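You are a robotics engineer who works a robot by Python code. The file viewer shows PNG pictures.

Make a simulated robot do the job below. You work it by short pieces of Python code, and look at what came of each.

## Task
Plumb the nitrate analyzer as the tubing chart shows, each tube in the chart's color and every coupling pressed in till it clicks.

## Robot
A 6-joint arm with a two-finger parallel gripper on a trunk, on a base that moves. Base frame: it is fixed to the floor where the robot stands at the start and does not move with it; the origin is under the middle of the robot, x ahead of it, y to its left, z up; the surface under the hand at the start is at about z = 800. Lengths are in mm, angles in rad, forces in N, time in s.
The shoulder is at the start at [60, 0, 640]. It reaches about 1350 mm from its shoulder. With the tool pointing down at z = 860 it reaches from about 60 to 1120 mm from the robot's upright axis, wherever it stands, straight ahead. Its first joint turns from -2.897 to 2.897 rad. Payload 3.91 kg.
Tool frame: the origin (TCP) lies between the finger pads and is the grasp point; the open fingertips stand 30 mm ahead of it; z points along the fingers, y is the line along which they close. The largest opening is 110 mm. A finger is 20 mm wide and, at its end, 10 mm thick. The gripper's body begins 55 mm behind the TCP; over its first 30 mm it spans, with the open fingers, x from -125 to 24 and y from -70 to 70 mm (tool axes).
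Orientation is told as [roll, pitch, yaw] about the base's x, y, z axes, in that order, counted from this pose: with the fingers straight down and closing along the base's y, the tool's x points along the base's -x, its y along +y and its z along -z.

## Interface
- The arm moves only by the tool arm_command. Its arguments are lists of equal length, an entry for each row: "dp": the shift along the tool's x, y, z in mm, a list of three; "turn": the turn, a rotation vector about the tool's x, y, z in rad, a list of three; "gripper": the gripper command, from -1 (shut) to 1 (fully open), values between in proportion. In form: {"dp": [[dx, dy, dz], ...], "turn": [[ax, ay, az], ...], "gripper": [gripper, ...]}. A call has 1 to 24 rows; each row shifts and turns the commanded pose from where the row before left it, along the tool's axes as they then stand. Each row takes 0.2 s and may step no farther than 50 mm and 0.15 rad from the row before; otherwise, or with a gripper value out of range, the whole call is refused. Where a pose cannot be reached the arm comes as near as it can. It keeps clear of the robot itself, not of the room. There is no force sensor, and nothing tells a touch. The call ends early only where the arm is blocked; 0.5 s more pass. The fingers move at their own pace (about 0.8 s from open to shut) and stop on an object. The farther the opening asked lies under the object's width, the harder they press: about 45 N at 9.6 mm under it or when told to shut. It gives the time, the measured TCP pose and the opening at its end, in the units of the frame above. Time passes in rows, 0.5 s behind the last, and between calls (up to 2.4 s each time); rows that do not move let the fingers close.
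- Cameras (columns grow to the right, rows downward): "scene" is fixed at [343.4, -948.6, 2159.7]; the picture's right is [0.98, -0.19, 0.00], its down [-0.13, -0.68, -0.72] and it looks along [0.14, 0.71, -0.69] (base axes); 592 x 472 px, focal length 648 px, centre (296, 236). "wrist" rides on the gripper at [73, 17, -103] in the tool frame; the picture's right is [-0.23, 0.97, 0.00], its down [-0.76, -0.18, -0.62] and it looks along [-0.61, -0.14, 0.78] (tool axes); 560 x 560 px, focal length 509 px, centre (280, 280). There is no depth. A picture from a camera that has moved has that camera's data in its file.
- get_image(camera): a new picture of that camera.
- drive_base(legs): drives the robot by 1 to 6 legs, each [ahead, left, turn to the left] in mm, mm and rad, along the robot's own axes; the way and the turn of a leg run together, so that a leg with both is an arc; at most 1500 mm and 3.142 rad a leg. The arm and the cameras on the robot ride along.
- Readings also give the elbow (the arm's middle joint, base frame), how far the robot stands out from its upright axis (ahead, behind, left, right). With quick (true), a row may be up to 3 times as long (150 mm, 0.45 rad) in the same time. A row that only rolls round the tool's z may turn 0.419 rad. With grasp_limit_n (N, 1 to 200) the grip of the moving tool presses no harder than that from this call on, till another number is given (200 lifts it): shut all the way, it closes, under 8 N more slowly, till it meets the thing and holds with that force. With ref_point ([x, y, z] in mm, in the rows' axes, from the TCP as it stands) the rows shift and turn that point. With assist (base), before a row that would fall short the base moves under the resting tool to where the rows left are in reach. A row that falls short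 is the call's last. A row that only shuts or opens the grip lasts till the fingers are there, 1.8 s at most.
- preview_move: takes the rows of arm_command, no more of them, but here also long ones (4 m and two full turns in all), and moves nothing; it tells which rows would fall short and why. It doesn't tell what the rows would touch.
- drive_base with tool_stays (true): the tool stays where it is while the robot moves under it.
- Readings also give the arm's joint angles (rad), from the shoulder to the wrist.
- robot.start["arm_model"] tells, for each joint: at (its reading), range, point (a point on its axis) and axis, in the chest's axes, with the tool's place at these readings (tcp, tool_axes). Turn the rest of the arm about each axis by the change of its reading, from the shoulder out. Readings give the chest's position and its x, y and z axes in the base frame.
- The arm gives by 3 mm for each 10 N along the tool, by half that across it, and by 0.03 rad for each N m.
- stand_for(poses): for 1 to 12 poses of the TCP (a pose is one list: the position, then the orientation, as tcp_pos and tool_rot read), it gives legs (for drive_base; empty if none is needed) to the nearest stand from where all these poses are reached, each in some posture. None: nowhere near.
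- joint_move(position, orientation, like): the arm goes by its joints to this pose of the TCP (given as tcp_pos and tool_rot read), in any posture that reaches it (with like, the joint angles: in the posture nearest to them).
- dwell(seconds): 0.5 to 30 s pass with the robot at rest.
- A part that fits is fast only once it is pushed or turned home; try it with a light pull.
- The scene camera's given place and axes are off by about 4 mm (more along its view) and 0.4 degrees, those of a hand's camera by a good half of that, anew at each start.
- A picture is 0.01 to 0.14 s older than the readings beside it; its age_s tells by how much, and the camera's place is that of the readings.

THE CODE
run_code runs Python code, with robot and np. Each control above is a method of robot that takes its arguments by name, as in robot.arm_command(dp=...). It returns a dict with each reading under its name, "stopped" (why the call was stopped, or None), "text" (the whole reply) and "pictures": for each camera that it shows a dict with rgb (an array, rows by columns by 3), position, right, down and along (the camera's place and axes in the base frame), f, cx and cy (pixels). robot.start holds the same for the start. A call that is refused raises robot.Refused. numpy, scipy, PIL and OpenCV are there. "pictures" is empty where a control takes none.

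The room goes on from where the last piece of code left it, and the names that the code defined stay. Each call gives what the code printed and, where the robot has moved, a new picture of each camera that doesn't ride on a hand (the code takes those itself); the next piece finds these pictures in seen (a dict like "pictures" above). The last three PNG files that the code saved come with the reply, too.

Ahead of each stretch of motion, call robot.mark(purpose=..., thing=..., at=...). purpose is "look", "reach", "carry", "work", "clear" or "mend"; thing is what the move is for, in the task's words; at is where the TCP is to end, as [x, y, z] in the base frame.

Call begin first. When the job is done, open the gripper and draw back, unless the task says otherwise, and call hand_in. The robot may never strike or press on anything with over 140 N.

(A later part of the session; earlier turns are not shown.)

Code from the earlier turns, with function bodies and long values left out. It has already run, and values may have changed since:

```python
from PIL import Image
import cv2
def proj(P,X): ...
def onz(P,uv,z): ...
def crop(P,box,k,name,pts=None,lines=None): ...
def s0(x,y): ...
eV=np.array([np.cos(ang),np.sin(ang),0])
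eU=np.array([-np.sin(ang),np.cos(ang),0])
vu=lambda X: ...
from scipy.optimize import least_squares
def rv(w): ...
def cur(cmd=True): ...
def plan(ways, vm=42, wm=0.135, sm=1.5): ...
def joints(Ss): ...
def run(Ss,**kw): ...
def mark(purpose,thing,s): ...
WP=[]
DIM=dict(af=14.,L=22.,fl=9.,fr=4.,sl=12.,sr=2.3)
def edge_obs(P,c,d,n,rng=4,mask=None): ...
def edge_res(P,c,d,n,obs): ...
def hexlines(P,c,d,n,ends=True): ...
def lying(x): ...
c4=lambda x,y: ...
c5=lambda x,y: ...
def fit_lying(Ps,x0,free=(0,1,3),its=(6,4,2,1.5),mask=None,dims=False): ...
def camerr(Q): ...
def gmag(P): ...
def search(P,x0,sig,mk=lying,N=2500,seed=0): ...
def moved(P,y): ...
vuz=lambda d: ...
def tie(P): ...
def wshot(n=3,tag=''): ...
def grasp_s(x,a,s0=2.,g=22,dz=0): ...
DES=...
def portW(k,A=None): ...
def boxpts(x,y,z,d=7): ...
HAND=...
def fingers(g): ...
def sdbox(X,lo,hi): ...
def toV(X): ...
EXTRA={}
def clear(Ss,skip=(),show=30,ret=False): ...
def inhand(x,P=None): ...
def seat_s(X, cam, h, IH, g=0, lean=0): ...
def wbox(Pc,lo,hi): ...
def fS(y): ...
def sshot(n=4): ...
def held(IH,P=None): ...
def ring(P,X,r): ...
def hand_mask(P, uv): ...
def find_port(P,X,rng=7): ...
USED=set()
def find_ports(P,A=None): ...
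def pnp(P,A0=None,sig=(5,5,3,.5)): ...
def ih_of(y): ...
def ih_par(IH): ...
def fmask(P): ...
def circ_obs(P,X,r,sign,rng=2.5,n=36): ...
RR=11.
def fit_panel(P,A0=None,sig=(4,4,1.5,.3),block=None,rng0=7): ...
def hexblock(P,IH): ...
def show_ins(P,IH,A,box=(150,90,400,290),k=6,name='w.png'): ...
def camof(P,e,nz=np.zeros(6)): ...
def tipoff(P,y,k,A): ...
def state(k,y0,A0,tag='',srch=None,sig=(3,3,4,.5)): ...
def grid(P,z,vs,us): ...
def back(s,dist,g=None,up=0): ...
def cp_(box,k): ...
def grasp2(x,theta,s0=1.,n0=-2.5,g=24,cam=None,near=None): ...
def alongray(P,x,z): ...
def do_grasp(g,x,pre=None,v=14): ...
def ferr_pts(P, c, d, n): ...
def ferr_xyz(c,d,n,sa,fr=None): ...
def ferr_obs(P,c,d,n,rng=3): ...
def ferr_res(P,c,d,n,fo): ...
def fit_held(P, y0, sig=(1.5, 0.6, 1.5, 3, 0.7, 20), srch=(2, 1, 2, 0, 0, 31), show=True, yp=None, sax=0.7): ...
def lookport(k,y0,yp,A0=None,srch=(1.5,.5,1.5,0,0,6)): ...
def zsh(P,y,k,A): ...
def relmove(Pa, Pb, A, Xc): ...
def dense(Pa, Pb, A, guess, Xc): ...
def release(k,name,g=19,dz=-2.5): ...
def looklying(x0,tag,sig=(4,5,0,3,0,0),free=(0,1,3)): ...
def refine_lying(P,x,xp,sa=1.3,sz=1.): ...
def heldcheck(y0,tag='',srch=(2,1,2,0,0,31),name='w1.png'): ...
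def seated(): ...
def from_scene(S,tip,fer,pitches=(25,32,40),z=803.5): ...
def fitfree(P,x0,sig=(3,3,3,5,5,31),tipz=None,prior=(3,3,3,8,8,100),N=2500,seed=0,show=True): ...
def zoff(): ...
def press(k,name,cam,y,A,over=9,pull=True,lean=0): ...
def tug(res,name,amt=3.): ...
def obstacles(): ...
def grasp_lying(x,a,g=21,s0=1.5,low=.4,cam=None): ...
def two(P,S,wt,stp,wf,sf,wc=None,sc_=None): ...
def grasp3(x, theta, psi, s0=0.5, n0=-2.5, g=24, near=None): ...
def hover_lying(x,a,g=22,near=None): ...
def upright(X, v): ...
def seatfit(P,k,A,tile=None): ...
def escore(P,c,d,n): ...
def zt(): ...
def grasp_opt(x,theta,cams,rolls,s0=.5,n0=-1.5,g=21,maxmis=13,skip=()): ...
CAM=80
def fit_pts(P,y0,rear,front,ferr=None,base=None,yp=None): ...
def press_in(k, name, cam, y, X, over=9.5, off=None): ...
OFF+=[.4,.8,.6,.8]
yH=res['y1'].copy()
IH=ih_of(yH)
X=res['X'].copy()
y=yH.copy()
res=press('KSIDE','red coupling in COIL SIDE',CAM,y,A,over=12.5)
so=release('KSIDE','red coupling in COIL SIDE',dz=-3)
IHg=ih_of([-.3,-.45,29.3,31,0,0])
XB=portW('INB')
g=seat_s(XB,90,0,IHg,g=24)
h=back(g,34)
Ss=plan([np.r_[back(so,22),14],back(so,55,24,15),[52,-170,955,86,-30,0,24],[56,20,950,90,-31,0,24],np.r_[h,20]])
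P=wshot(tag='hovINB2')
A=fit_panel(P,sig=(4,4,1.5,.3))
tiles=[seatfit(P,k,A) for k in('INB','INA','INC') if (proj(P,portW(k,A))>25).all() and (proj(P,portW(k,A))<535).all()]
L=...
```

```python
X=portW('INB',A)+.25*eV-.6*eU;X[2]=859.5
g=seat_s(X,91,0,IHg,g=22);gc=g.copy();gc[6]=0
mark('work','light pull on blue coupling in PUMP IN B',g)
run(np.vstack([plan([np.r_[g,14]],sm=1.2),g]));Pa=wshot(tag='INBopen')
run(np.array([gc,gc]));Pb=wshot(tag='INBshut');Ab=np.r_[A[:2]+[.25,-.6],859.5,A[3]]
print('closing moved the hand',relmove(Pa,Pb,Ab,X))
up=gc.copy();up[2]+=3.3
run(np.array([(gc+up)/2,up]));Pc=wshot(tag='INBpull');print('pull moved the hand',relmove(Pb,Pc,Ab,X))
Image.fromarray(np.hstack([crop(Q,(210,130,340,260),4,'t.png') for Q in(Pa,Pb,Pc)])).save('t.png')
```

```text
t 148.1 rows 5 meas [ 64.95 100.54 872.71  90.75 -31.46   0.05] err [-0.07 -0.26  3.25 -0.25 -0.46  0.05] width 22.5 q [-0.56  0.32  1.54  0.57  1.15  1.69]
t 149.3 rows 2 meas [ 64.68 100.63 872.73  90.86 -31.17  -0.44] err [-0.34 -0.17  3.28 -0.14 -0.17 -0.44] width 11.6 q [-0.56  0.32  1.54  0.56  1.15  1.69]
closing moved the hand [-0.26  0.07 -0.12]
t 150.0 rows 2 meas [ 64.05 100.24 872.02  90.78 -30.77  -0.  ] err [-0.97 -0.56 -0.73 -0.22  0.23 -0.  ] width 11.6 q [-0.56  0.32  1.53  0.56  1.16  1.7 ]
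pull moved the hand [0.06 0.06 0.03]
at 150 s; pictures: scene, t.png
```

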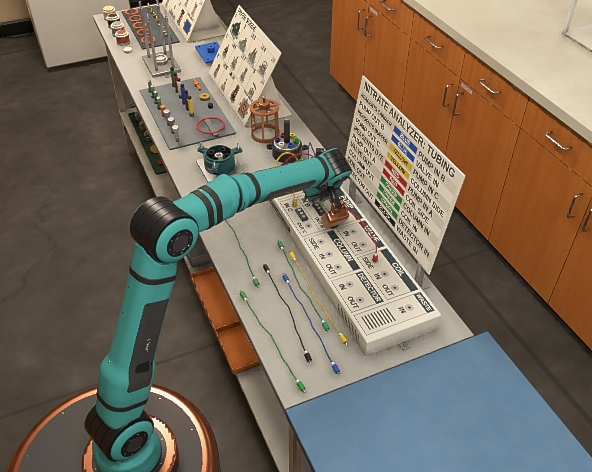

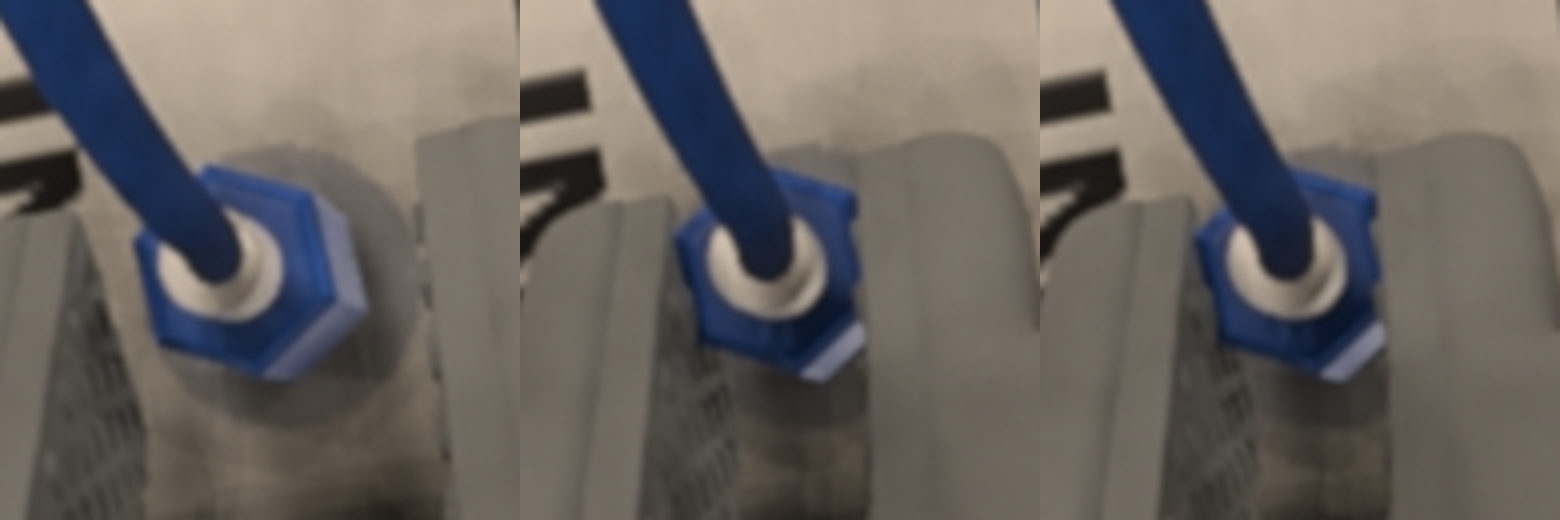

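```python
def relmove(Pa,Pb,A,Xc):
    ga,gb=[cv2.cvtColor(Q['rgb'],cv2.COLOR_RGB2GRAY) for Q in(Pa,Pb)]
    uu,vv=np.meshgrid(np.arange(560.),np.arange(560.));uv=np.stack([uu,vv],-1);Xw=onz(Pa,uv,A[2]);V=toV(Xw.reshape(-1,3)).reshape(560,560,3)
    im=Pa['rgb'].astype(float);sat=(im.max(-1)-im.min(-1))/(im.max(-1)+1)
    m=(~hand_mask(Pa,uv))&(V[...,0]>A[0]-42)&(V[...,0]<A[0]+164)&(V[...,1]>A[1]-440)&(V[...,1]<A[1]+256)&~((sat>.4)&(im.max(-1)>60))&(np.linalg.norm(Xw-Xc,axis=-1)>16)
    m=cv2.erode(m.astype(np.uint8),np.ones((21,21),np.uint8))
    p0=cv2.goodFeaturesToTrack(ga,200,.02,6,mask=m)
    if p0 is None or len(p0)<8: return np.full(6,np.nan)
    p1,ok,_=cv2.calcOpticalFlowPyrLK(ga,gb,p0,None,winSize=(17,17),maxLevel=3);ok=ok.ravel()>0;a=p0[ok,0].astype(float);b=p1[ok,0].astype(float);X=onz(Pa,a,A[2])
    s=least_squares(lambda y:np.r_[(proj(Pa,Xc+(X-Xc-y[:3])@rv(np.radians(y[3:])))-b).ravel()/.3,y[3:]/1.5],np.zeros(6),loss='cauchy')
    return np.r_[vuz(s.x[:3]),vuz(s.x[3:])]
print(relmove(Pa,Pb,Ab,X),relmove(Pb,Pc,Ab,X))
for Q in(Pa,Pb):
    yy=fit_held(Q,[0,-.45,29.3,31,0,25],srch=(2.5,2,0,3,3,31),sig=(3,3,1.5,4,4,60),yp=np.array([0,-.45,29.3,31,0,25]))
```

```text
[-0.26  0.07 -0.12 -0.17 -0.33  0.01] [ 0.06  0.06  0.03 -0.31  0.48  0.08]
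held [ 0.67 -2.83 29.55 32.72 -4.55 27.34] rms 0.47 57 11
held [ 1.06 -1.21 29.65 30.1  -3.7  28.25] rms 0.52 34 15
at 150 s; pictures: none, as the robot has not moved
```

```python
up2=up.copy();up2[2]+=2;up2[0]-=.2;up2[5]+=.0
run(np.array([up2]));Pd=wshot(tag='INBpull2');print('pull moved the hand',relmove(Pb,Pd,Ab,X))
S=sshot();
for k,q in dict(B2b=(829,1143)).items(): print(k,vu(onz(S,s0(*q),807)))
crop(S,(230,230,380,410),8,'s.png');
```

```text
t 150.5 rows 1 meas [ 65.32 100.87 873.02  90.78 -30.77  -0.  ] err [ 0.5   0.07 -1.73 -0.22  0.23 -0.  ] width 11.6 q [-0.56  0.32  1.53  0.56  1.16  1.7 ]
pull moved the hand [ 0.11  0.14  1.99 -0.44  0.46  0.09]
B2b [-128.18 -449.69]
at 151 s; pictures: scene, s.png
```

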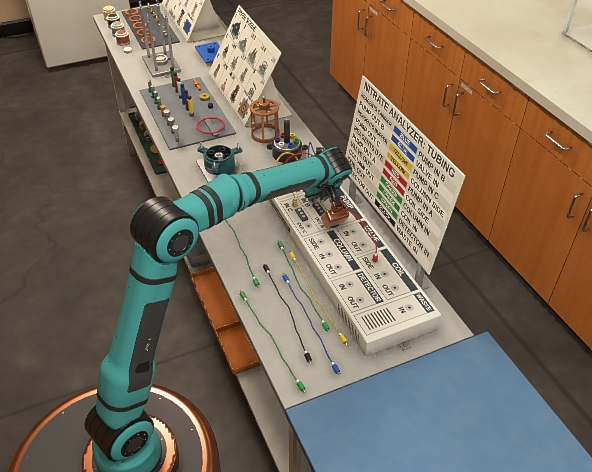

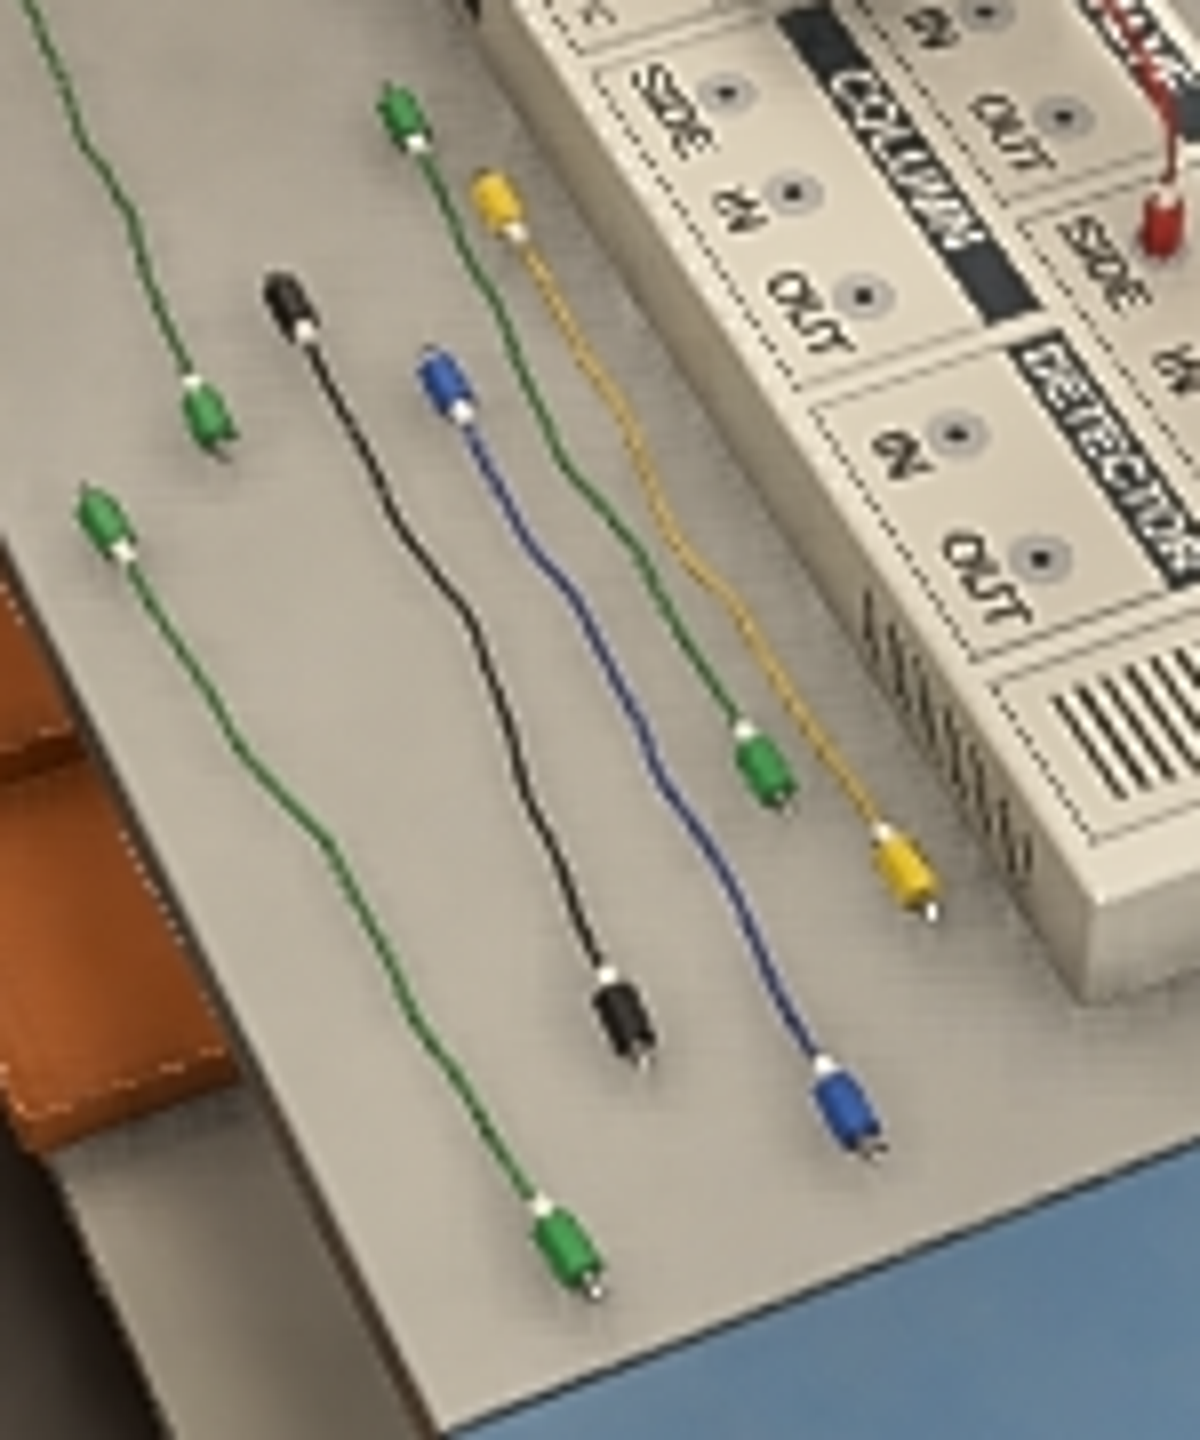

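```python
print(USED, EXTRA)
print(cur(True), cur(False))
```

```text
{'OUTA', 'KSIDE', 'CARRIER', 'INC', 'INA', 'BUFFER', 'DYE', 'INB'} {'CARRIER': ([np.float64(115.02793296009432), np.float64(188.5829332376435), 861], [np.float64(130.02793296009432), np.float64(203.5829332376435), 893]), 'INB': ([np.float64(56.283601232268964), np.float64(94.04138951293369), 861], [np.float64(71.28360123226896), np.float64(109.04138951293369), 893]), 'INA': ([np.float64(114.2818123756667), np.float64(93.58586326138843), 861], [np.float64(129.2818123756667), np.float64(108.58586326138843), 893]), 'DYE': ([np.float64(-0.9684893267012713), np.float64(189.49398574073405), 861], [np.float64(14.03151067329873), np.float64(204.49398574073405), 893]), 'BUFFER': ([np.float64(57.029721816696465), np.float64(189.0384594891888), 861], [np.float64(72.02972181669647), np.float64(204.0384594891888), 893]), 'INC': ([np.float64(-1.714609911128881), np.float64(94.49691576447898), 861], [np.float64(13.285390088871118), np.float64(109.49691576447898), 893]), 'OUTA': ([np.float64(113.49642228679554), np.float64(-6.411052503090467), 861], [np.float64(128.49642228679554), np.float64(8.588947496909533), 893]), 'KSIDE': ([np.float64(104.88658850109626), np.float64(-211.3497525140514), 861], [np.float64(119.88658850109626), np.float64(-196.3497525140514), 893])}
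[ 64.82 100.8  874.75  91.   -31.     0.     0.  ] [ 65.32 100.87 873.02  90.78 -30.77  -0.     0.  ]
at 151 s; pictures: none, as the robot has not moved
```

```python
print(DIM, OFF)
P=wshot(tag='inbnow')
a=crop(Pb,(180,130,400,350),3,'w.png');b=crop(P,(180,130,400,350),3,'w.png');Image.fromarray(np.hstack([a,b])).save('w.png')
Image.fromarray(P['rgb']).save('w1.png')
```

```text
{'af': 12.85, 'L': 20.8, 'fl': 10.0, 'fr': 3.45, 'sl': 10.0, 'sr': 2.0} [1.7, 1.7, 2.0, 2.2, 1.8, np.float64(1.789495663275602), np.float64(2.833793741604268), np.float64(2.297780910117922), 1.0, 0.6, 1.4, np.float64(0.9979238951962088), np.float64(2.3608615110875917), 0.4, 0.8, 0.6, 0.8, np.float64(1.0648992634426122)]
at 151 s; pictures: w.png, w1.png
```

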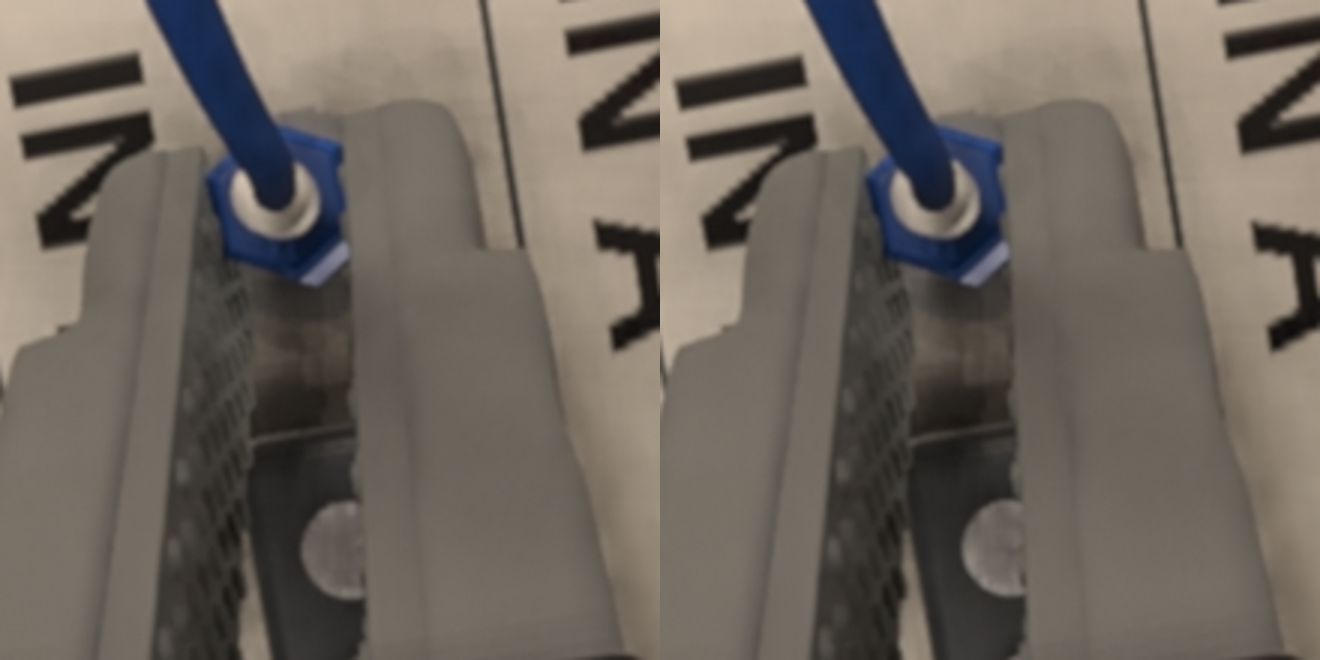

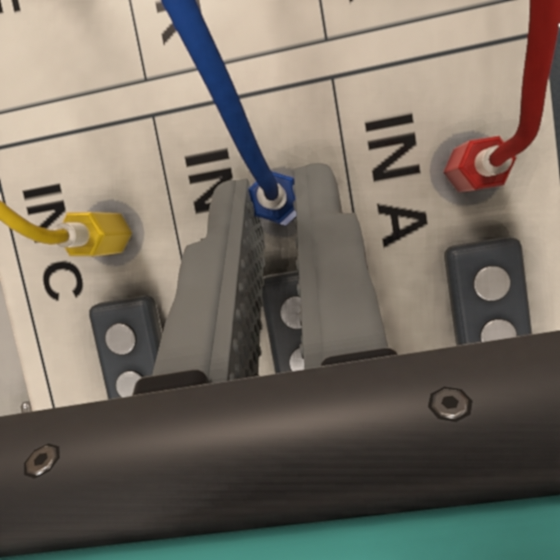

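```python
s0_=cur();s1_=s0_.copy();s1_[2]+=2.5
s2_=s0_.copy();s2_[2]+=11
mark('mend','blue coupling in PUMP IN B',s2_)
run(plan([np.r_[s1_,6]],sm=1))
Pe=wshot(tag='inbpull3');m=relmove(Pb,Pe,Ab,X);print('rel',m)
if m[2]>3.2:
    run(plan([np.r_[s2_,12]],sm=1))
    Pf=wshot(tag='inbup');print(relmove(Pe,Pf,Ab,X));Image.fromarray(Pf['rgb']).save('w1.png')
```

```text
t 151.3 rows 2 meas [ 65.02  99.42 879.08  90.89 -31.    -0.2 ] err [ 0.2  -1.38  1.83 -0.11  0.   -0.2 ] width 11.6 q [-0.56  0.32  1.52  0.56  1.16  1.7 ]
rel [ 0.07  0.22  7.23 -0.39  0.1   0.02]
t 152.1 rows 2 meas [ 62.81 100.97 888.3   90.81 -31.05  -0.15] err [-2.01  0.18  2.55 -0.19 -0.05 -0.15] width 11.6 q [-0.56  0.32  1.51  0.56  1.18  1.71]
[-0.06  0.26  9.17 -0.27 -0.04  0.03]
at 152 s; pictures: scene, w1.png
```

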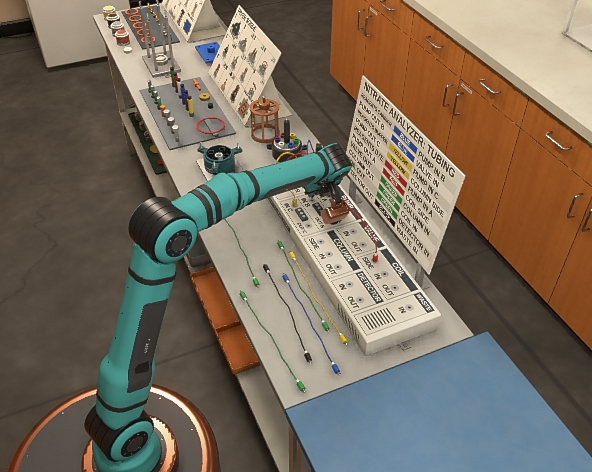

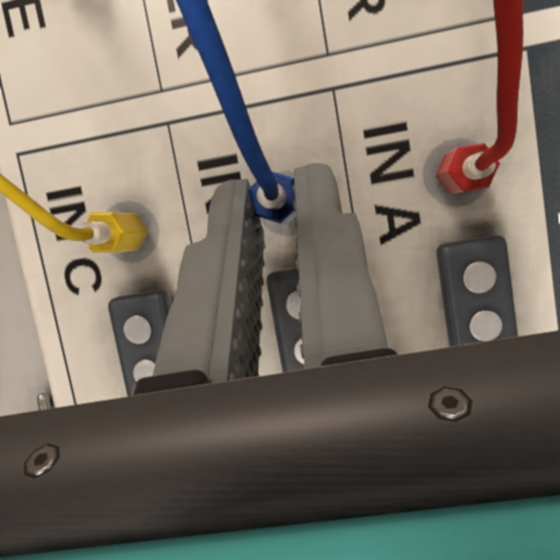

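```python
sb=cur();zb0=869.5
sE=sb.copy();sE[2]=zb0
mark('work','press blue coupling home in PUMP IN B',sE)
PROF=[]
for dz,v in((4,8),(0,5),(-3,5),(-6,5),(-9,5)):
    s_=sb.copy();s_[2]=zb0+dz
    run(plan([np.r_[s_,v]],sm=1))
    P_=wshot(tag='inbp%d'%dz);m=relmove(Pb,P_,Ab,X);PROF.append((dz,m,P_));print('cmd',dz,'actual',m,'give %.2f'%(m[2]-dz))
a=crop(Pb,(180,130,400,350),3,'w.png');b=crop(P_,(180,130,400,350),3,'w.png');Image.fromarray(np.hstack([a,b])).save('w.png')
```

```text
t 153.0 rows 3 meas [ 63.41  99.19 878.15  90.75 -31.23  -0.34] err [-1.41 -1.6   4.65 -0.25 -0.23 -0.34] width 11.7 q [-0.56  0.32  1.53  0.56  1.16  1.7 ]
cmd 4 actual [-0.18  0.14  6.04 -0.16 -0.06 -0.  ] give 2.04
t 153.7 rows 2 meas [ 63.75  99.47 875.88  90.8  -31.34  -0.34] err [-1.07 -1.33  6.38 -0.2  -0.34 -0.34] width 11.7 q [-0.56  0.32  1.53  0.57  1.15  1.69]
cmd 0 actual [-0.21  0.1   3.87  0.09 -0.03  0.02] give 3.87
t 154.4 rows 2 meas [ 63.08  99.21 873.58  90.8  -31.34  -0.34] err [-1.74 -1.58  7.08 -0.2  -0.34 -0.34] width 11.7 q [-0.56  0.32  1.54  0.57  1.15  1.69]
cmd -3 actual [-0.28 -0.03 -0.13  0.24  0.08  0.05] give 2.87
t 154.9 rows 2 meas [ 64.37  99.83 871.23  90.8  -31.51  -0.44] err [-0.45 -0.97  7.73 -0.2  -0.51 -0.44] width 11.7 q [-0.56  0.32  1.54  0.57  1.15  1.68]
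cmd -6 actual [-0.32 -0.07 -0.89  0.32 -0.01  0.05] give 5.11
t 155.4 rows 2 meas [ 64.29  99.78 871.1   90.82 -31.8   -0.58] err [-0.54 -1.01 10.6  -0.18 -0.8  -0.58] width 11.7 q [-0.56  0.32  1.54  0.58  1.14  1.68]
cmd -9 actual [-0.41 -0.08 -0.95  0.55 -0.11  0.03] give 8.05
at 155 s; pictures: scene, w.png
```

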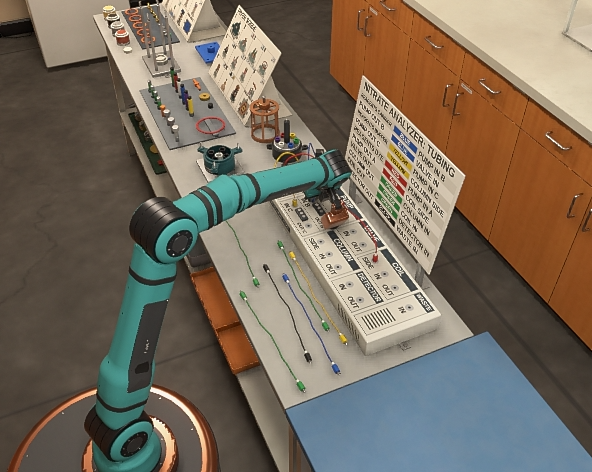

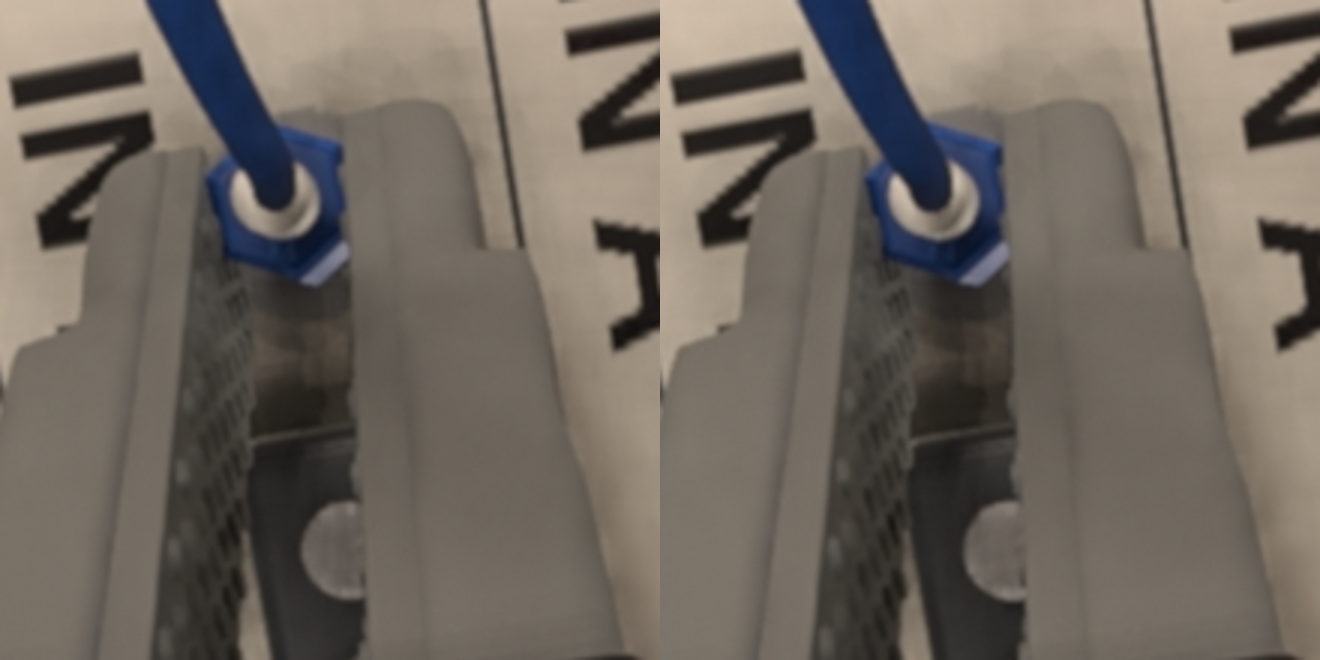

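```python
s_=sb.copy();s_[2]=zb0-0.9+5.0
mark('work','light pull on blue coupling in PUMP IN B',s_)
run(plan([np.r_[s_,8]],sm=1))
P2_=wshot(tag='inbpullF');print('rel to old',relmove(Pb,P2_,Ab,X),'rel to pressed',relmove(PROF[-1][2],P2_,Ab,X))
for i,j,k in((55,58,'KSIDE'),(55,56,'KSIDE'),(58,59,'KSIDE'),(48,49,'OUTA')):
    A_=WP[j].get('A',WP[i].get('A'));A_=WP[i].get('A',A_);print(i,j,relmove(WP[i],WP[j],A_,portW(k,A_)))
ims=[crop(WP[i],(200,120,360,280),4,'t.png') for i in(55,56,57,58,59)]
Image.fromarray(np.vstack([np.hstack(ims[:3]),np.hstack(ims[3:]+[ims[0]*0])])).save('w.png')
```

```text
t 156.2 rows 3 meas [ 64.3  100.05 871.27  90.78 -30.94   0.  ] err [-0.53 -0.74 -2.33 -0.22  0.06 -0.  ] width 11.7 q [-0.56  0.32  1.54  0.56  1.16  1.7 ]
rel to old [-0.39  0.03 -0.57 -0.36  0.41  0.04] rel to pressed [ 0.02  0.11  0.41 -0.94  0.48 -0.  ]
55 58 [-0.11 -0.3   0.05  0.69  0.13 -0.05]
55 56 [ 0.07  0.07  3.11 -0.69  0.49 -0.03]
58 59 [ 0.06  0.04  0.02 -0.55  0.69  0.01]
48 49 [ 0.04  0.09 -0.05 -0.6   0.3  -0.04]
at 156 s; pictures: scene, t.png, w.png
```

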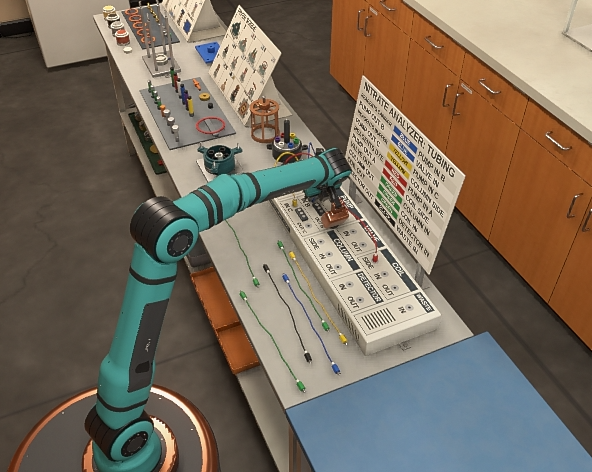

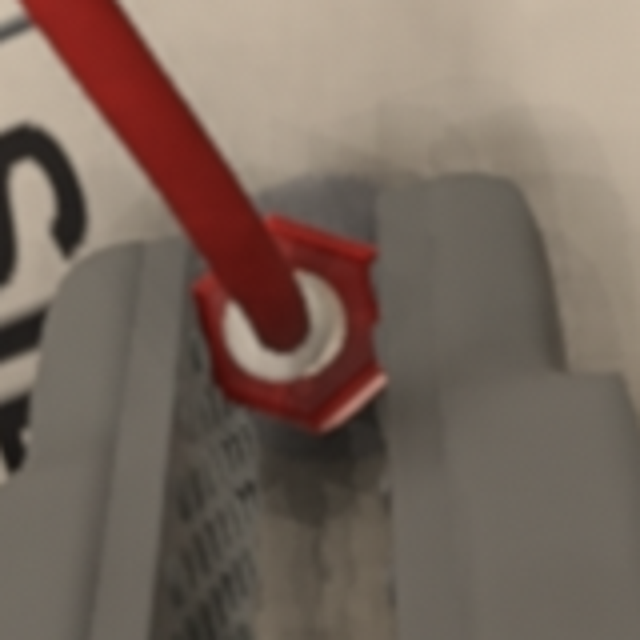

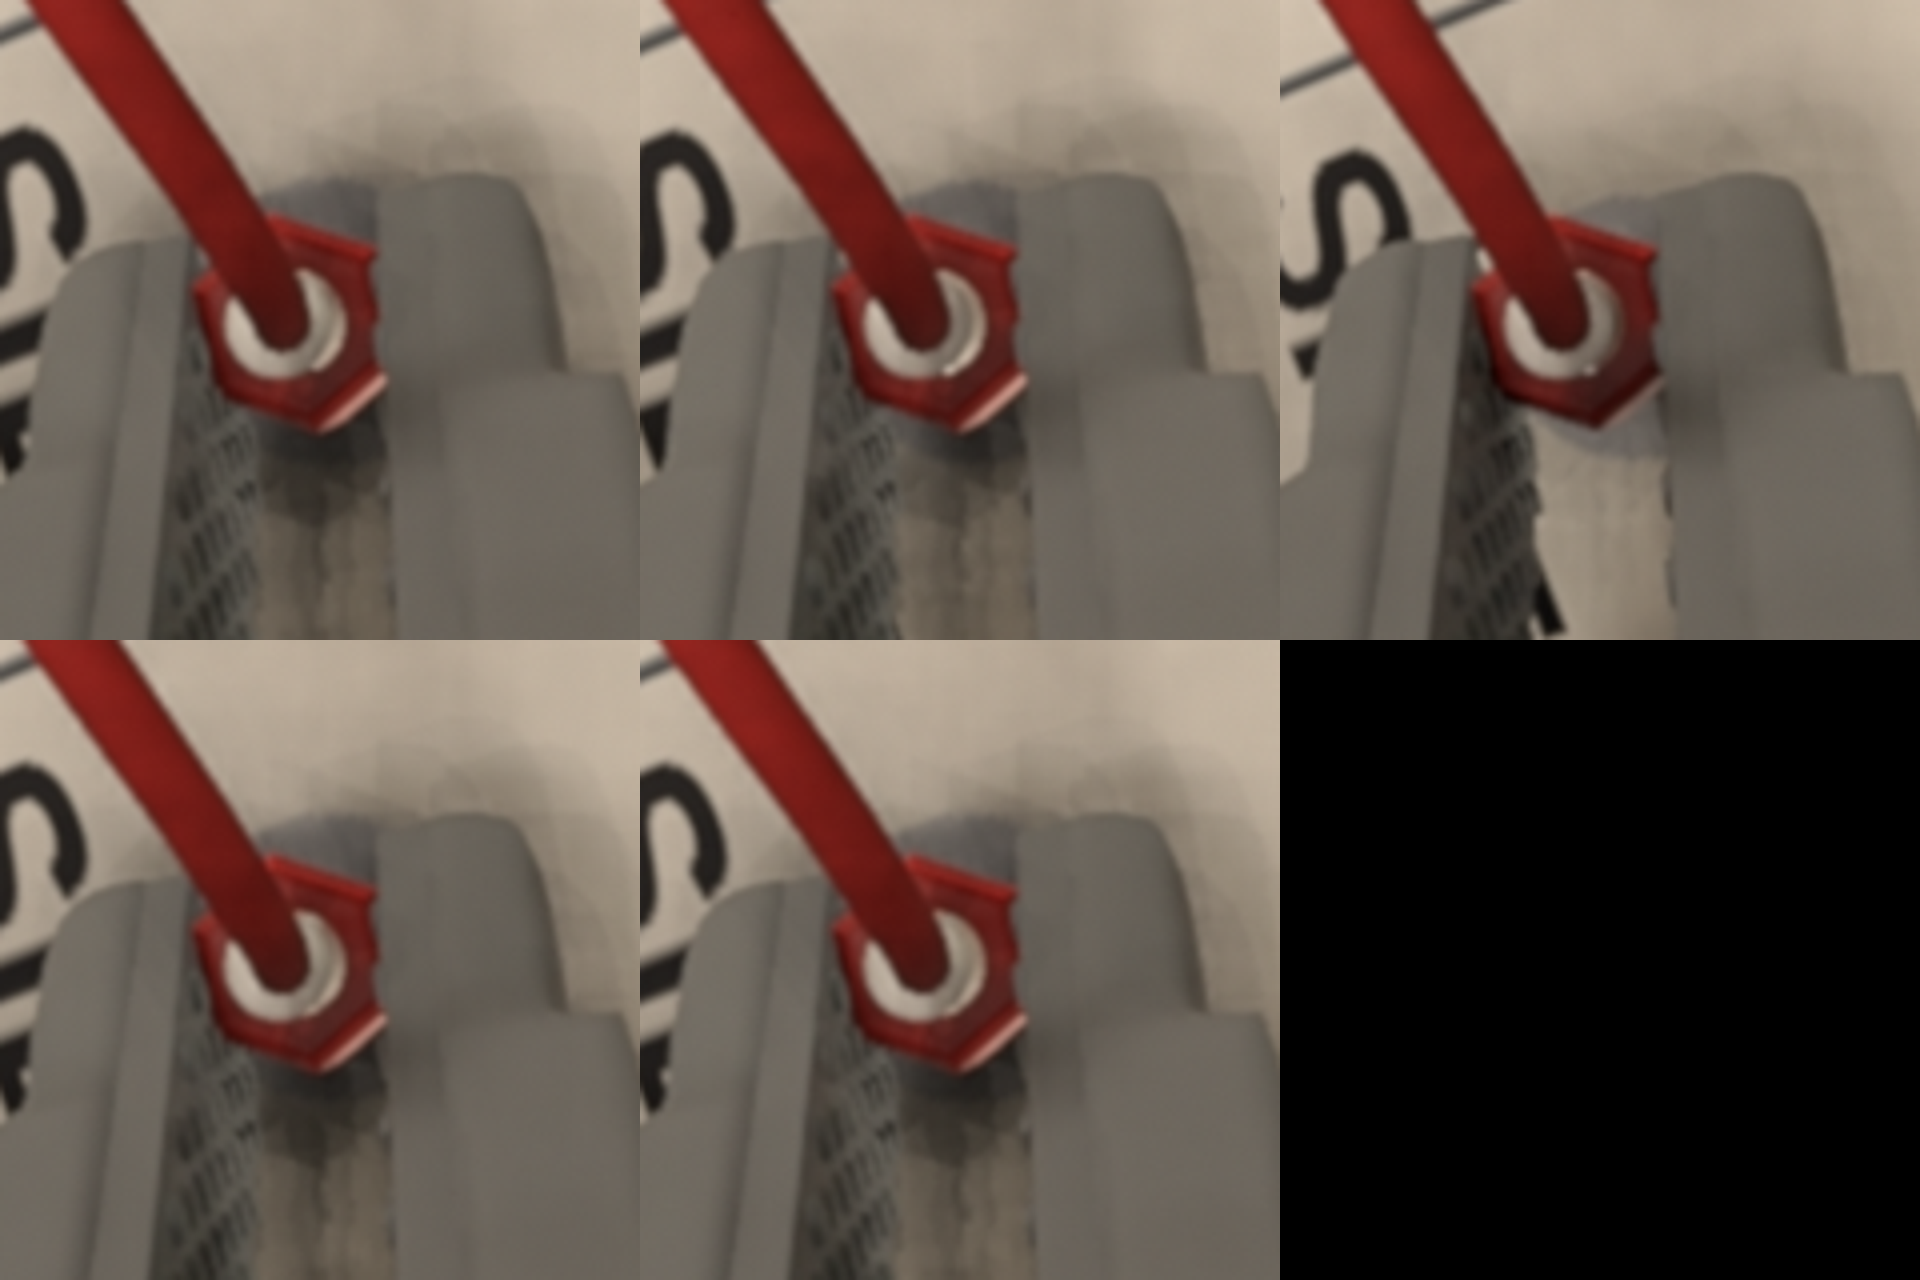

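```python
for i,j,k in((22,23,'INA'),(15,16,'CARRIER'),(27,28,'DYE'),(32,33,'BUFFER'),(38,39,'INC')):
    A_=WP[i].get('A',WP[j].get('A'));print(k,relmove(WP[i],WP[j],A_,portW(k,A_)))
s_=sb.copy();s_[2]=zb0-0.9+6.2
mark('work','light pull on blue coupling in PUMP IN B',s_)
run(plan([np.r_[s_,8]],sm=1))
P3_=wshot(tag='inbpullG');print('rel to old',relmove(Pb,P3_,Ab,X),'rel to pressed',relmove(PROF[-1][2],P3_,Ab,X),'rel to last',relmove(P2_,P3_,Ab,X))
ims=[crop(Q_,(200,120,360,280),4,'t.png') for Q_ in(PROF[-1][2],P2_,P3_)]
Image.fromarray(np.hstack(ims)).save('w.png')
```

```text
INA [ 0.22  0.03 -0.11 -0.49  0.55  0.14]
CARRIER [ 0.05  0.01  0.03  0.11  0.79 -0.21]
DYE [ 0.08 -0.    0.12  0.21  1.32 -0.1 ]
BUFFER [ 0.01 -0.01 -0.    0.42  0.71 -0.1 ]
INC [ 0.16  0.03 -0.   -0.38  1.29  0.08]
t 157.3 rows 2 meas [ 64.24  99.54 876.14  90.81 -30.83  -0.34] err [-0.59 -1.26  1.34 -0.19  0.17 -0.34] width 11.7 q [-0.56  0.32  1.53  0.56  1.16  1.7 ]
rel to old [-0.36  0.2   4.62 -0.49  0.1   0.01] rel to pressed [ 0.04  0.34  5.36 -1.1   0.14 -0.03] rel to last [-0.02  0.15  5.38 -0.14 -0.35 -0.03]
at 157 s; pictures: scene, t.png, w.png
```

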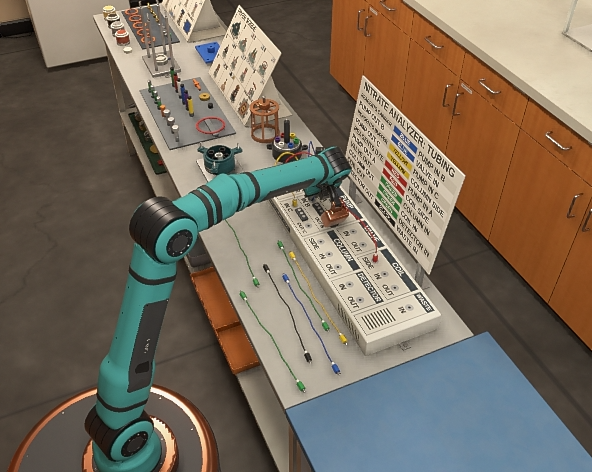

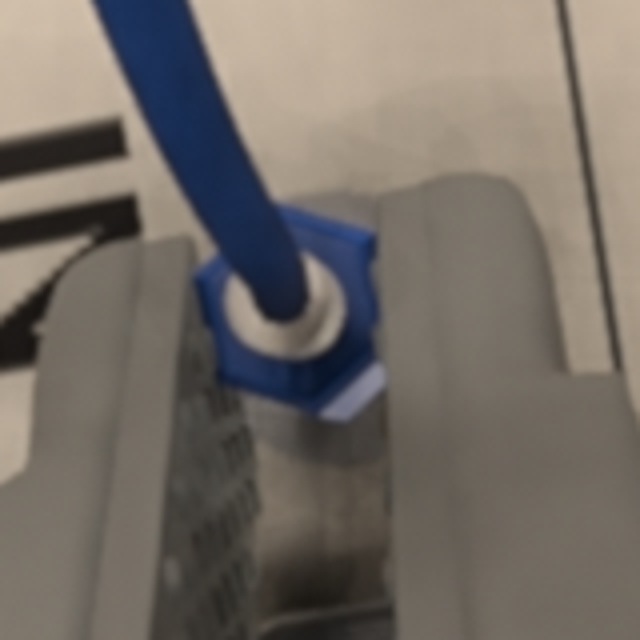

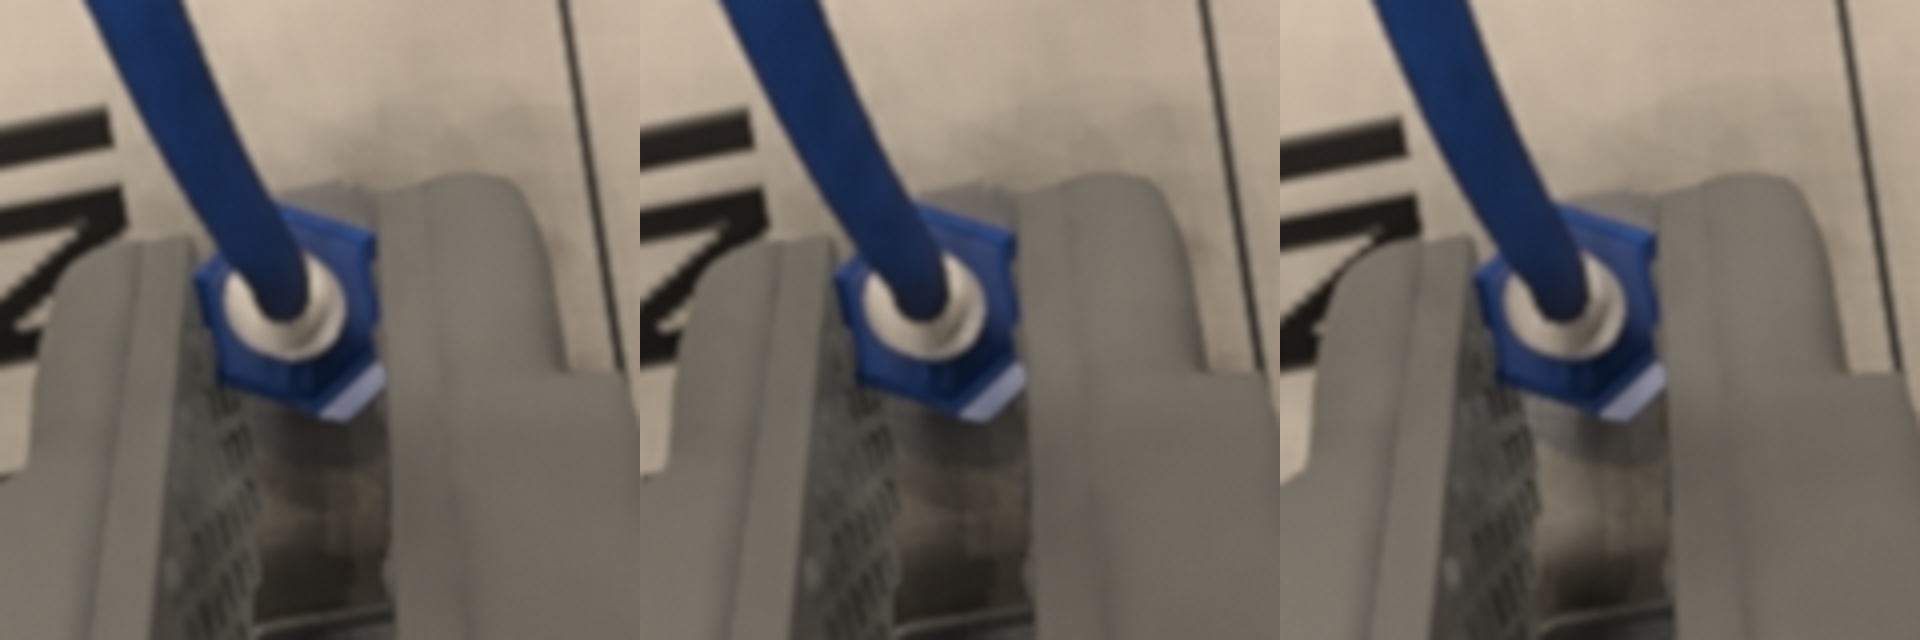

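```python
s_=sb.copy();s_[2]=zb0+14
mark('mend','blue coupling in PUMP IN B',s_)
run(plan([np.r_[s_,14]],sm=1))
P_=wshot(tag='inbup2');m=relmove(P3_,P_,Ab,X);print('up',m,m[2]+4.62)
sE=sb.copy();sE[2]=zb0-.9
mark('work','press blue coupling home in PUMP IN B',sE)
PROF2=[]
for dz,v in((2,8),(-1.2,5),(-2.6,5),(-4,5),(-5.4,5),(-12.5,6)):
    s_=sb.copy();s_[2]=zb0+dz
    run(plan([np.r_[s_,v]],sm=1 if dz in(2,-12.5) else .3))
    P_=wshot(tag='inbq%d'%dz);m=relmove(Pb,P_,Ab,X);PROF2.append((dz,m,P_));print('cmd',dz,'actual',m,'give %.2f'%(m[2]-dz))
ims=[crop(Q_,(200,120,360,280),4,'w.png') for Q_ in(Pb,PROF2[-2][2],P_)]
Image.fromarray(np.hstack(ims)).save('w.png')
```

```text
t 158.0 rows 2 meas [ 62.67 100.34 886.33  90.84 -31.17  -0.2 ] err [-2.16 -0.45  2.83 -0.16 -0.17 -0.2 ] width 11.7 q [-0.56  0.31  1.52  0.56  1.17  1.71]
up [-0.9  -0.28  9.38  0.04  0.    0.03] 13.99651595059986
t 158.9 rows 3 meas [ 63.96  99.14 876.74  90.74 -31.57  -0.54] err [-0.86 -1.66  5.24 -0.26 -0.57 -0.54] width 11.7 q [-0.56  0.32  1.54  0.57  1.15  1.69]
cmd 2 actual [-0.48  0.03  4.31  0.09 -0.12 -0.  ] give 2.31
t 159.4 rows 1 meas [ 63.3   99.71 875.74  90.71 -31.57  -0.59] err [-1.52 -1.09  7.44 -0.29 -0.57 -0.59] width 11.7 q [-0.56  0.32  1.54  0.57  1.15  1.69]
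cmd -1.2 actual [-0.53  0.02  3.1   0.16 -0.24 -0.06] give 4.30
t 159.9 rows 1 meas [ 63.59  98.72 874.56  90.88 -31.63  -0.49] err [-1.23 -2.07  7.66 -0.12 -0.63 -0.49] width 11.7 q [-0.56  0.32  1.54  0.57  1.15  1.68]
cmd -2.6 actual [-0.51 -0.07  0.92  0.34 -0.08 -0.01] give 3.52
t 160.6 rows 1 meas [ 63.58  99.79 871.02  90.86 -31.51  -0.34] err [-1.24 -1.01  5.52 -0.14 -0.51 -0.34] width 11.7 q [-0.56  0.32  1.54  0.57  1.15  1.68]
cmd -4 actual [-0.52 -0.11 -0.91  0.26  0.    0.05] give 3.09
t 161.0 rows 1 meas [ 63.58  99.79 871.02  90.86 -31.51  -0.34] err [-1.24 -1.01  6.92 -0.14 -0.51 -0.34] width 11.7 q [-0.56  0.32  1.54  0.57  1.15  1.68]
cmd -5.4 actual [-0.52 -0.12 -0.93  0.28  0.    0.05] give 4.47
t 161.9 rows 3 meas [ 63.61  99.63 870.93  90.79 -32.26  -0.63] err [-1.21 -1.16 13.93 -0.21 -1.26 -0.63] width 11.7 q [-0.56  0.32  1.55  0.59  1.14  1.67]
cmd -12.5 actual [-0.53 -0.15 -1.11  1.02 -0.14 -0.01] give 11.39
at 162 s; pictures: scene, w.png
```

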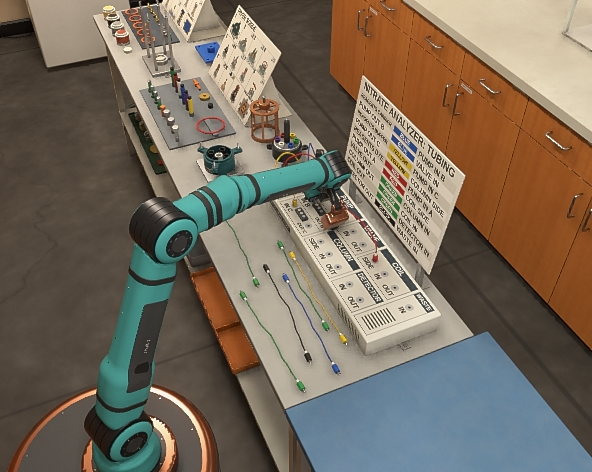

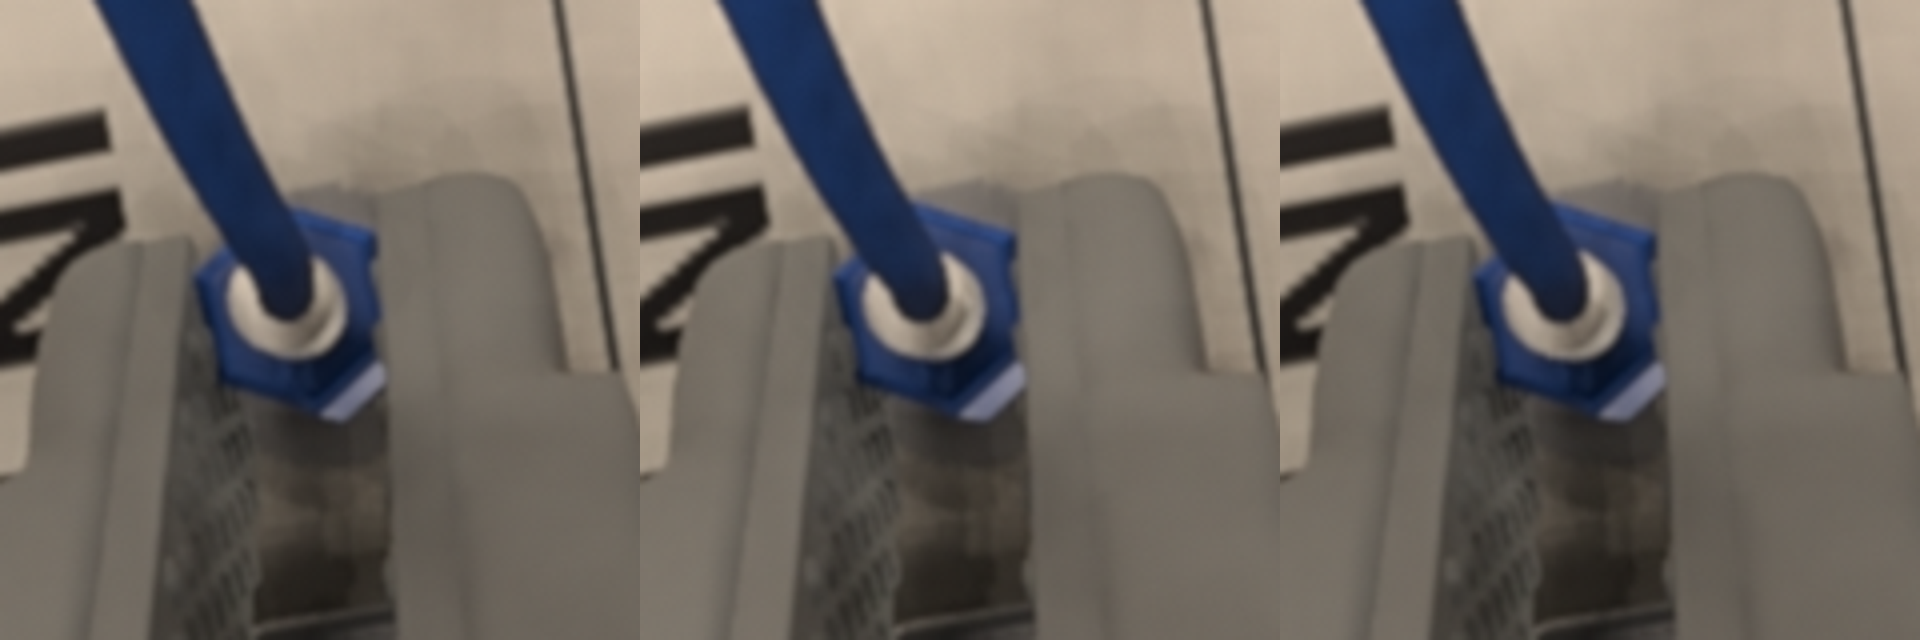

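```python
s_=sb.copy();s_[2]=zb0-0.95+4.0
mark('work','light pull on blue coupling in PUMP IN B',s_)
run(plan([np.r_[s_,8]],sm=1))
P4_=wshot(tag='inbpullH');print('rel to old',relmove(Pb,P4_,Ab,X),'rel to seat',relmove(PROF2[-2][2],P4_,Ab,X))
s_[2]=zb0-0.95+6.3
run(plan([np.r_[s_,8]],sm=.3))
P5_=wshot(tag='inbpullI');print('rel to old',relmove(Pb,P5_,Ab,X),'rel to seat',relmove(PROF2[-2][2],P5_,Ab,X))
```

```text
t 162.9 rows 3 meas [ 62.69 100.26 871.92  90.75 -30.77  -0.15] err [-2.13 -0.54 -0.63 -0.25  0.23 -0.15] width 11.7 q [-0.57  0.32  1.54  0.56  1.15  1.7 ]
rel to old [-0.51 -0.05 -0.94 -0.33  0.25 -0.04] rel to seat [ 0.01  0.08 -0.   -0.67  0.23 -0.1 ]
t 163.6 rows 1 meas [ 63.1   99.35 873.92  90.75 -30.77  -0.15] err [-1.72 -1.45 -0.93 -0.25  0.23 -0.15] width 11.7 q [-0.57  0.32  1.53  0.55  1.16  1.7 ]
rel to old [-0.48  0.12  2.6  -0.56  0.21  0.01] rel to seat [ 0.03  0.27  3.45 -0.9   0.17 -0.05]
at 164 s; pictures: scene
```

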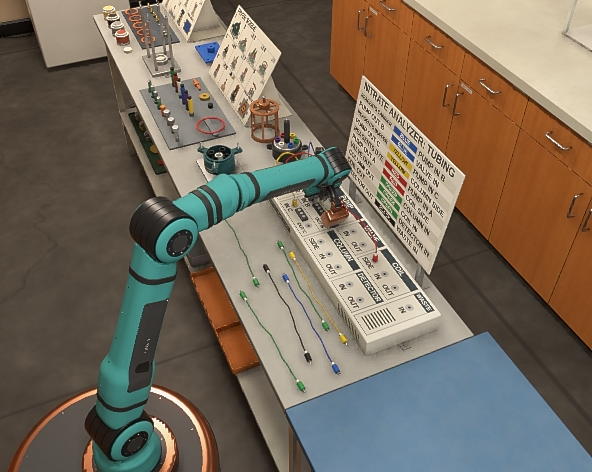

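```python
s_=sb.copy();s_[2]=zb0+13
mark('mend','blue coupling in PUMP IN B',s_)
run(plan([np.r_[s_,14]],sm=1))
sE=sb.copy();sE[2]=zb0-.9
mark('work','press blue coupling home in PUMP IN B',sE)
s1_=sb.copy();s1_[2]=zb0+5;s2_=sb.copy();s2_[2]=zb0-9.5
run(plan([np.r_[s1_,8],np.r_[s2_,6]],sm=1.2))
P6_=wshot(tag='pressINBz');print('pressed, rel to seat',relmove(PROF2[-2][2],P6_,Ab,X))
s_[2]=zb0-0.95+2.6
mark('work','light pull on blue coupling in PUMP IN B',s_)
run(plan([np.r_[s_,8]],sm=1))
P7_=wshot(tag='pullINBz');print('pulled, rel to seat',relmove(PROF2[-2][2],P7_,Ab,X))
print({k:(v.min(0),v.max(0),len(v)) for k,v in HAND.items()})
A_=WP[17].get('A',WP[15].get('A'));print('CARRIER',relmove(WP[17],WP[18],A_,portW('CARRIER',A_)),relmove(WP[16],WP[18],A_,portW('CARRIER',A_)),relmove(WP[16],WP[17],A_,portW('CARRIER',A_)))
ims=[crop(WP[i],(180,100,400,320),3,'w.png') for i in(16,17,18)]
Image.fromarray(np.hstack(ims)).save('w.png')
S=sshot('s.png') if False else None
crop(seen['scene'],(240,110,440,300),6,'w1.png');
```

```text
t 164.5 rows 2 meas [ 62.91 100.15 884.52  90.87 -31.11  -0.15] err [-1.91 -0.65  2.02 -0.13 -0.11 -0.15] width 11.7 q [-0.56  0.32  1.52  0.56  1.17  1.71]
t 165.7 rows 5 meas [ 63.72  98.83 871.99  90.97 -31.74  -0.34] err [-1.1  -1.97 11.99 -0.03 -0.74 -0.34] width 11.7 q [-0.56  0.32  1.54  0.58  1.15  1.68]
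pressed, rel to seat [-0.   -0.   -0.09  0.18  0.01  0.02]
t 166.5 rows 3 meas [ 64.12  99.84 870.82  91.01 -31.11   0.1 ] err [-0.7  -0.96 -0.33  0.01 -0.11  0.1 ] width 11.7 q [-0.56  0.32  1.54  0.56  1.16  1.7 ]
pulled, rel to seat [ 0.04  0.04 -0.07 -0.46  0.44  0.07]
{'copper': (array([-125.,  -32., -112.]), array([-92.,  32., -48.]), 308), 'brk': (array([-110.,  -12., -150.]), array([ -30.,   12., -112.]), 208), 'palm': (array([ -24.,  -56., -110.]), array([ 24.,  56., -55.]), 502), 'mot': (array([ -42.,  -20., -110.]), array([-24.,  20., -72.]), 92), 'flange': (array([ -33.,  -33., -170.]), array([  33.,   33., -110.]), 194), 'wrist': (array([ -48.,  -48., -250.]), array([  48.,   48., -165.]), 194), 'cam': (array([  61.12,    3.17, -130.81]), array([100.65,  34.52, -95.52]), 114)}
CARRIER [-1.02 -0.38  0.59 -0.07  0.16 -0.03] [ 1.1  -1.18 -0.47  0.46  0.19  0.43] [ 2.12 -0.8  -1.09  0.49  0.04  0.46]
at 167 s; pictures: scene, w.png, w1.png
```

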